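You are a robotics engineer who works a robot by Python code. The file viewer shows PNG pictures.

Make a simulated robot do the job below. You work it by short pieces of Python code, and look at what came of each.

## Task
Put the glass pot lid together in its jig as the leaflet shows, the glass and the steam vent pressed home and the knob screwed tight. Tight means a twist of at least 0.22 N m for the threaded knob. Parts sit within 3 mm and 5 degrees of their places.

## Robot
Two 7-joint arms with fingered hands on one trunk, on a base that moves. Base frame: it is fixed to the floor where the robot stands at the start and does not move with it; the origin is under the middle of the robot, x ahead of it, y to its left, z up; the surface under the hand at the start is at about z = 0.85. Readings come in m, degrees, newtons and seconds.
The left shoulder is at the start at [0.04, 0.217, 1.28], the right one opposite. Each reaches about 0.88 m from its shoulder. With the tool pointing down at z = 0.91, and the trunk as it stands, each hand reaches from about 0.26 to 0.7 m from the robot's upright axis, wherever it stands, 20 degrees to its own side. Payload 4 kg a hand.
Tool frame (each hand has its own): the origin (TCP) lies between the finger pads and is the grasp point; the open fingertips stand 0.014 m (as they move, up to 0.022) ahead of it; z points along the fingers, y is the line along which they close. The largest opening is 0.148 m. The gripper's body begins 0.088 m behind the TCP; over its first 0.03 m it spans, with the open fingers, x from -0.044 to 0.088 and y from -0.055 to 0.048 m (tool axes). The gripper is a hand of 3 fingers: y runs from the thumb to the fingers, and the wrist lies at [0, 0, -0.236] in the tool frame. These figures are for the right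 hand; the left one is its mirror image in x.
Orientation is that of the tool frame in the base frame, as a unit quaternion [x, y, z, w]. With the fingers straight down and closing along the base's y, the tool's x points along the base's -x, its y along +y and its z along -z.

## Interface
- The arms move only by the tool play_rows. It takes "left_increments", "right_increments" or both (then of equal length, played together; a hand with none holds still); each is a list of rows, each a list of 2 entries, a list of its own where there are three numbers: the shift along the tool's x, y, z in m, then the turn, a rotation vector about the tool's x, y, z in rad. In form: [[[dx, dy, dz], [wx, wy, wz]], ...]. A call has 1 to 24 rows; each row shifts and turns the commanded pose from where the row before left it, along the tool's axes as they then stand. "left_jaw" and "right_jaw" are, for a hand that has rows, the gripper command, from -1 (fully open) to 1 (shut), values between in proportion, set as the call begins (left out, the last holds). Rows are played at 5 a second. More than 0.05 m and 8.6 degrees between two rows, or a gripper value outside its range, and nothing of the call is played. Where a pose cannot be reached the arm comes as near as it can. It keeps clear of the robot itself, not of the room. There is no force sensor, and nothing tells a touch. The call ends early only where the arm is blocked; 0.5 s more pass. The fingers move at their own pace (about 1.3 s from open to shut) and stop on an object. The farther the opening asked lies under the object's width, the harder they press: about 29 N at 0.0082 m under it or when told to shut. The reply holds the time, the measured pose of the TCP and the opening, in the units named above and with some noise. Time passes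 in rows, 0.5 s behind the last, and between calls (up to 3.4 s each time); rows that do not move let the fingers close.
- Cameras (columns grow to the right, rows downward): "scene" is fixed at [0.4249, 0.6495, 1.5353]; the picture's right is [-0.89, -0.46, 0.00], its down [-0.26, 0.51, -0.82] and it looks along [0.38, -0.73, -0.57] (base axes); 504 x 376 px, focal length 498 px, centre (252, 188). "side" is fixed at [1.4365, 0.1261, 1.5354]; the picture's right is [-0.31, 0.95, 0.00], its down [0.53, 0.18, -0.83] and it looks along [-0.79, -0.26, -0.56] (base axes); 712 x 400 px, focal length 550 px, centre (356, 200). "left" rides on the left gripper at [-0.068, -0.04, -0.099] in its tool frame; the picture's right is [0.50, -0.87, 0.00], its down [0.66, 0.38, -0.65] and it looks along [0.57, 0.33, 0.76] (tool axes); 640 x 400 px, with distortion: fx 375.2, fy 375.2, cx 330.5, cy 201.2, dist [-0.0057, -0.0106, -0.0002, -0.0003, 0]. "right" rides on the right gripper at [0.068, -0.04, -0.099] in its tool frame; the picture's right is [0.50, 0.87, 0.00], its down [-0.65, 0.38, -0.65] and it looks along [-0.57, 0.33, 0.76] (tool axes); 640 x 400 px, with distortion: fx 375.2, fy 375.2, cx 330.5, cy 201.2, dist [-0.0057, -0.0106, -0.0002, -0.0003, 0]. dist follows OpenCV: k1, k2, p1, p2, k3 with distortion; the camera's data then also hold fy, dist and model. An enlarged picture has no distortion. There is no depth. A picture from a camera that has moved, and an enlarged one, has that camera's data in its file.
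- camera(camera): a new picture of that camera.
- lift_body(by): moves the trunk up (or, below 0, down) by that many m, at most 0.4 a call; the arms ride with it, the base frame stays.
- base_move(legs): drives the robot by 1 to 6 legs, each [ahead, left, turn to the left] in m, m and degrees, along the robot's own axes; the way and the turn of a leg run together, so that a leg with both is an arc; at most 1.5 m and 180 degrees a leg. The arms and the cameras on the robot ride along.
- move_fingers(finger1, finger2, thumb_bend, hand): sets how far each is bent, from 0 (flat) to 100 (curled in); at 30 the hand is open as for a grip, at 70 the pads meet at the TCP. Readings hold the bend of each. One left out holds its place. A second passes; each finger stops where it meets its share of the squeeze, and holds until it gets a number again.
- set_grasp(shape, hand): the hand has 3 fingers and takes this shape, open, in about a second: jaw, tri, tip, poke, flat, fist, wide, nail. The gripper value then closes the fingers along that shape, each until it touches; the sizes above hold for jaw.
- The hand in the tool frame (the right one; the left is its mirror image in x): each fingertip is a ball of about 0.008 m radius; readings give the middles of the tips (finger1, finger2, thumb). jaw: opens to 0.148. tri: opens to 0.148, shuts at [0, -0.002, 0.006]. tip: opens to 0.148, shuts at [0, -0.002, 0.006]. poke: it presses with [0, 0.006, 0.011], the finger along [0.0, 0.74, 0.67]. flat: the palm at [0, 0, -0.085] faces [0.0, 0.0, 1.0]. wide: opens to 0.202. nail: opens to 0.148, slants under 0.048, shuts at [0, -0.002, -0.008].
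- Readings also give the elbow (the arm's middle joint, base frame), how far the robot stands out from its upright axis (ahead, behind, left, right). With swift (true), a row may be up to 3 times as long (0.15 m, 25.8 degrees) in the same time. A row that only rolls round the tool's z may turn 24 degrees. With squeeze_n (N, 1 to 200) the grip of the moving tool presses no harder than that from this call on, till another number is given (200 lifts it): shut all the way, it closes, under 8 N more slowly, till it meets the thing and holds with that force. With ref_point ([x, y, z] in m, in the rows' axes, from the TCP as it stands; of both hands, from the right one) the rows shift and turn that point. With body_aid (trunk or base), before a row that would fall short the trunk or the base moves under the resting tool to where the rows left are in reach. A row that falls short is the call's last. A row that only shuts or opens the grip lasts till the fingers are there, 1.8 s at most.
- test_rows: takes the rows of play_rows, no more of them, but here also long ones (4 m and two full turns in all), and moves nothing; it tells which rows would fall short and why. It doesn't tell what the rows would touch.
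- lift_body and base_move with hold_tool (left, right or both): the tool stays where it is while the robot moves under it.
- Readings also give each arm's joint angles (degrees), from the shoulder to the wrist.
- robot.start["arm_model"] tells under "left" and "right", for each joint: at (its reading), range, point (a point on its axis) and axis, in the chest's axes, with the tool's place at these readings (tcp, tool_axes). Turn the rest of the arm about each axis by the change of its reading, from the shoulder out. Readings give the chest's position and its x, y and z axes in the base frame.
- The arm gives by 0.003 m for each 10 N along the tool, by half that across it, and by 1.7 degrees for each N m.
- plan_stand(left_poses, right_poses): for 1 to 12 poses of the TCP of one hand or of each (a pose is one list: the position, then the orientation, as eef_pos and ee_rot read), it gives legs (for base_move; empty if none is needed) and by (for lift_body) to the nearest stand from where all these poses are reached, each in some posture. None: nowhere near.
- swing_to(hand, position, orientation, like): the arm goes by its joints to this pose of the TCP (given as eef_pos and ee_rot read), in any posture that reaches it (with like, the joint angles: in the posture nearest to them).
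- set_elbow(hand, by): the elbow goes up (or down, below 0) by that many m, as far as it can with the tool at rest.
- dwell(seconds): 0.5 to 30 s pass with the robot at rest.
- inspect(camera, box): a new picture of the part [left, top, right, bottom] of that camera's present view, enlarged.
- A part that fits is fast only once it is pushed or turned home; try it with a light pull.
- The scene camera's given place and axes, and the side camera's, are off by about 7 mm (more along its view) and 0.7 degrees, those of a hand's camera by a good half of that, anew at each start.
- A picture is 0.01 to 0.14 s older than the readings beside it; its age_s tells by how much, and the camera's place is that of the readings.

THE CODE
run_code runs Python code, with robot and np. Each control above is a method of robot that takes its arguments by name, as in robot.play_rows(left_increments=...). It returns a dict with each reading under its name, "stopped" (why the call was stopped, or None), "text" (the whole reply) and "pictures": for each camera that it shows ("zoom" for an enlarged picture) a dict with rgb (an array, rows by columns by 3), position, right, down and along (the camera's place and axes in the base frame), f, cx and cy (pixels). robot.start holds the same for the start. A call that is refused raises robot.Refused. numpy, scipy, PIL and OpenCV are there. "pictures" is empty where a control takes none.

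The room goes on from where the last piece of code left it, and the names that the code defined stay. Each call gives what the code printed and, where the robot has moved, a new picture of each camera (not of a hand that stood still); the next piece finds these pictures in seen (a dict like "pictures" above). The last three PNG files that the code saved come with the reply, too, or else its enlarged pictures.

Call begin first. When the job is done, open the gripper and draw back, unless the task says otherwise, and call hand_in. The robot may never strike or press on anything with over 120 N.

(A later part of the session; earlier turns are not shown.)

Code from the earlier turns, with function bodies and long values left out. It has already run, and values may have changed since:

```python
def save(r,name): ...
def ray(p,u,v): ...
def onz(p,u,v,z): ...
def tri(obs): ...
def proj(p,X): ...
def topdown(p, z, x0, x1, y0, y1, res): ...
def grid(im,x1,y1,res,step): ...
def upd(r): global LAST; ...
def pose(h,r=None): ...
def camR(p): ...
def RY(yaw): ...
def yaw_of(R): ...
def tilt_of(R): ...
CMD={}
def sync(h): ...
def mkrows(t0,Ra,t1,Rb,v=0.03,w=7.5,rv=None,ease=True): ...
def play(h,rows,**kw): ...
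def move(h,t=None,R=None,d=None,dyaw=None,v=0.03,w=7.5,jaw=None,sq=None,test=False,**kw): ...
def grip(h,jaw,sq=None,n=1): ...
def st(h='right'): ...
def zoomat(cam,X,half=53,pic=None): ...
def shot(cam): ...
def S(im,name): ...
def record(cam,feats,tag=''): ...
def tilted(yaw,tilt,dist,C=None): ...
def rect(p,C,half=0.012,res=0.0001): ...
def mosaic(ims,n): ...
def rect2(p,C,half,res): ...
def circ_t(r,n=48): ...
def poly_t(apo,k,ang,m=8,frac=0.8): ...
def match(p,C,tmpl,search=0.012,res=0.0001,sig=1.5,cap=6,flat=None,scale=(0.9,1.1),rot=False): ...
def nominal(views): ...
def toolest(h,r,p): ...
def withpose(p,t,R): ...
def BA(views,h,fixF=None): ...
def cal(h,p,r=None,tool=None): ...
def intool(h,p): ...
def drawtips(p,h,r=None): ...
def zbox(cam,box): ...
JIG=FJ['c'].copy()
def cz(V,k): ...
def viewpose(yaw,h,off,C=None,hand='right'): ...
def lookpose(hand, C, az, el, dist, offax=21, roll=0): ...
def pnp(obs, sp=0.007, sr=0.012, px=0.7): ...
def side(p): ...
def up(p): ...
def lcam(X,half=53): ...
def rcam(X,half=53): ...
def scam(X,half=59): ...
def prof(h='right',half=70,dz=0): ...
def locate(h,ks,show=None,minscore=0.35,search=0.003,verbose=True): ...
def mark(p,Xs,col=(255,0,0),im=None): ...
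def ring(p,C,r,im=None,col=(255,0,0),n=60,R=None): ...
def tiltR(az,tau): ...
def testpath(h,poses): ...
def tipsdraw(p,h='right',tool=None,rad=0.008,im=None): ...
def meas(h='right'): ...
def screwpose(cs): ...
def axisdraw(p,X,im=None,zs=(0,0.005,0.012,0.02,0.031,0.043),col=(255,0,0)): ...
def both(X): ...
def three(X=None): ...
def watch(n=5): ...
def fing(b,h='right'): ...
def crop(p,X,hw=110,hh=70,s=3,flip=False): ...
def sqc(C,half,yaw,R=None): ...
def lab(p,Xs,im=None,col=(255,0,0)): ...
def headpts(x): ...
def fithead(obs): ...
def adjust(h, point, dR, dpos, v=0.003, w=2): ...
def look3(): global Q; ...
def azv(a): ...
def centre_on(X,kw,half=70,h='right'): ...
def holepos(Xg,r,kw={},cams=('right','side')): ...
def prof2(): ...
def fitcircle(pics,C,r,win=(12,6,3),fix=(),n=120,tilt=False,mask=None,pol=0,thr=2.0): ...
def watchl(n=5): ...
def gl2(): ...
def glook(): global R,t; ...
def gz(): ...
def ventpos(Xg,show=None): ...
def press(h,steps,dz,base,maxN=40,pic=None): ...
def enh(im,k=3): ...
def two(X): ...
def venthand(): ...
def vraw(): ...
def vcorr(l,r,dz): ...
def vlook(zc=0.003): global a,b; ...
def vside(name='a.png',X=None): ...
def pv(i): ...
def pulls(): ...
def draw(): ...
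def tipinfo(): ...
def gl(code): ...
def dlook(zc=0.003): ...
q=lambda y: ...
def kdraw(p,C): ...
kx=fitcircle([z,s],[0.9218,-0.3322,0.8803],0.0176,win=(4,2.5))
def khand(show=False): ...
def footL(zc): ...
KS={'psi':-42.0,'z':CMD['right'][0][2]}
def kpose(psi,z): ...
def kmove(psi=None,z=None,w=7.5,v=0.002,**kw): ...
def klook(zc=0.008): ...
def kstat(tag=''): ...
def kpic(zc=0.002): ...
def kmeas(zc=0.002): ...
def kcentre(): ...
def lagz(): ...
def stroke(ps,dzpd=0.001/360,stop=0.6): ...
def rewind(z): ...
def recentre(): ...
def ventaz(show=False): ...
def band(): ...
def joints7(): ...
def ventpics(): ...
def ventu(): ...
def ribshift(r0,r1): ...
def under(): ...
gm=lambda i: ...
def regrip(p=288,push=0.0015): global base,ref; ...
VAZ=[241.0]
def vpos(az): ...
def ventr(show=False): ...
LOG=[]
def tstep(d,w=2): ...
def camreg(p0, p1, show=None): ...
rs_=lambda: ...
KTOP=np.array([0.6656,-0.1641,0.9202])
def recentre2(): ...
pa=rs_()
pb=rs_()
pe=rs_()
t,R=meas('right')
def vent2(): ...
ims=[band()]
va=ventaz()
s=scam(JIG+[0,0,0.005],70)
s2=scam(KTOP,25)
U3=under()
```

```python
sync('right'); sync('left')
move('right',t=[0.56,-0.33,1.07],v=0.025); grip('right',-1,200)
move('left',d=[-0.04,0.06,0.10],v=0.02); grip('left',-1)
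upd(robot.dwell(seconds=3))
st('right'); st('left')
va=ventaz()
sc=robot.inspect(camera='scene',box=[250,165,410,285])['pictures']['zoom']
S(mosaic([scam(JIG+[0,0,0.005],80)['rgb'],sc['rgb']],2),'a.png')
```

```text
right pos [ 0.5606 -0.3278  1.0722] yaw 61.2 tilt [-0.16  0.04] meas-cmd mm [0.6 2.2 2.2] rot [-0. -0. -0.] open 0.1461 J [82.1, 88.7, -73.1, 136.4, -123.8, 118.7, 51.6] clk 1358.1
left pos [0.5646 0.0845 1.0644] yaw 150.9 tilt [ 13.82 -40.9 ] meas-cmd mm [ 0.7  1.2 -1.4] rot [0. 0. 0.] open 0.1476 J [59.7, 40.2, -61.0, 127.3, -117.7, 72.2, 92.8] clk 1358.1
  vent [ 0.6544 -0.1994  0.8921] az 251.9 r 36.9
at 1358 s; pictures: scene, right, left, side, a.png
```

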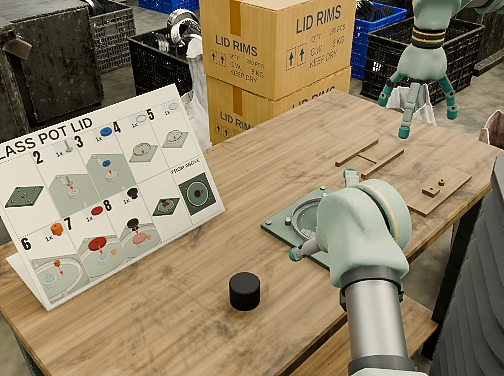

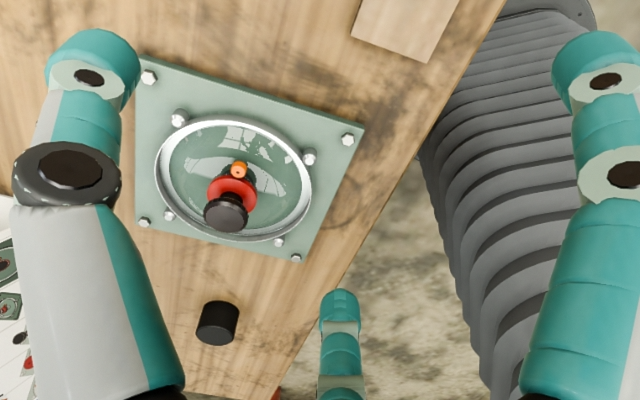

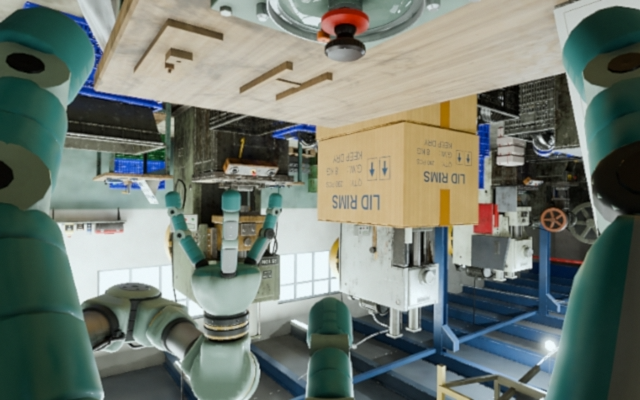

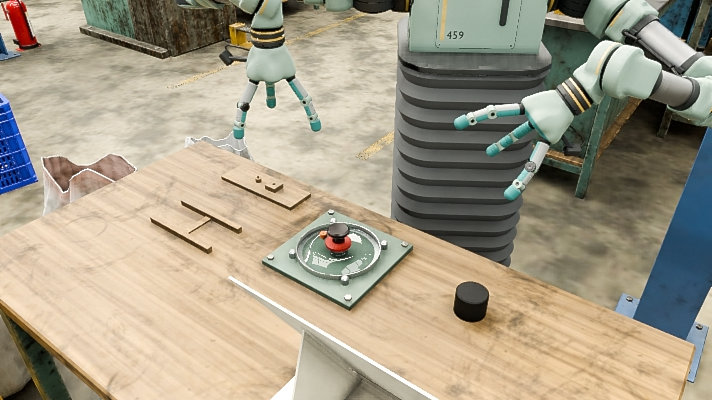

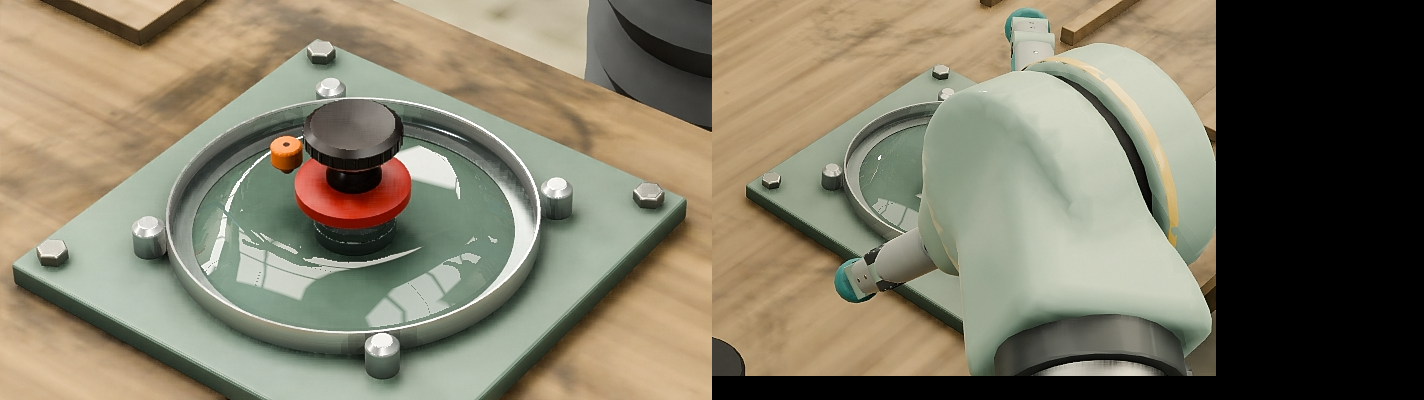

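Request:
hand_in()

```text
Handed in.
```

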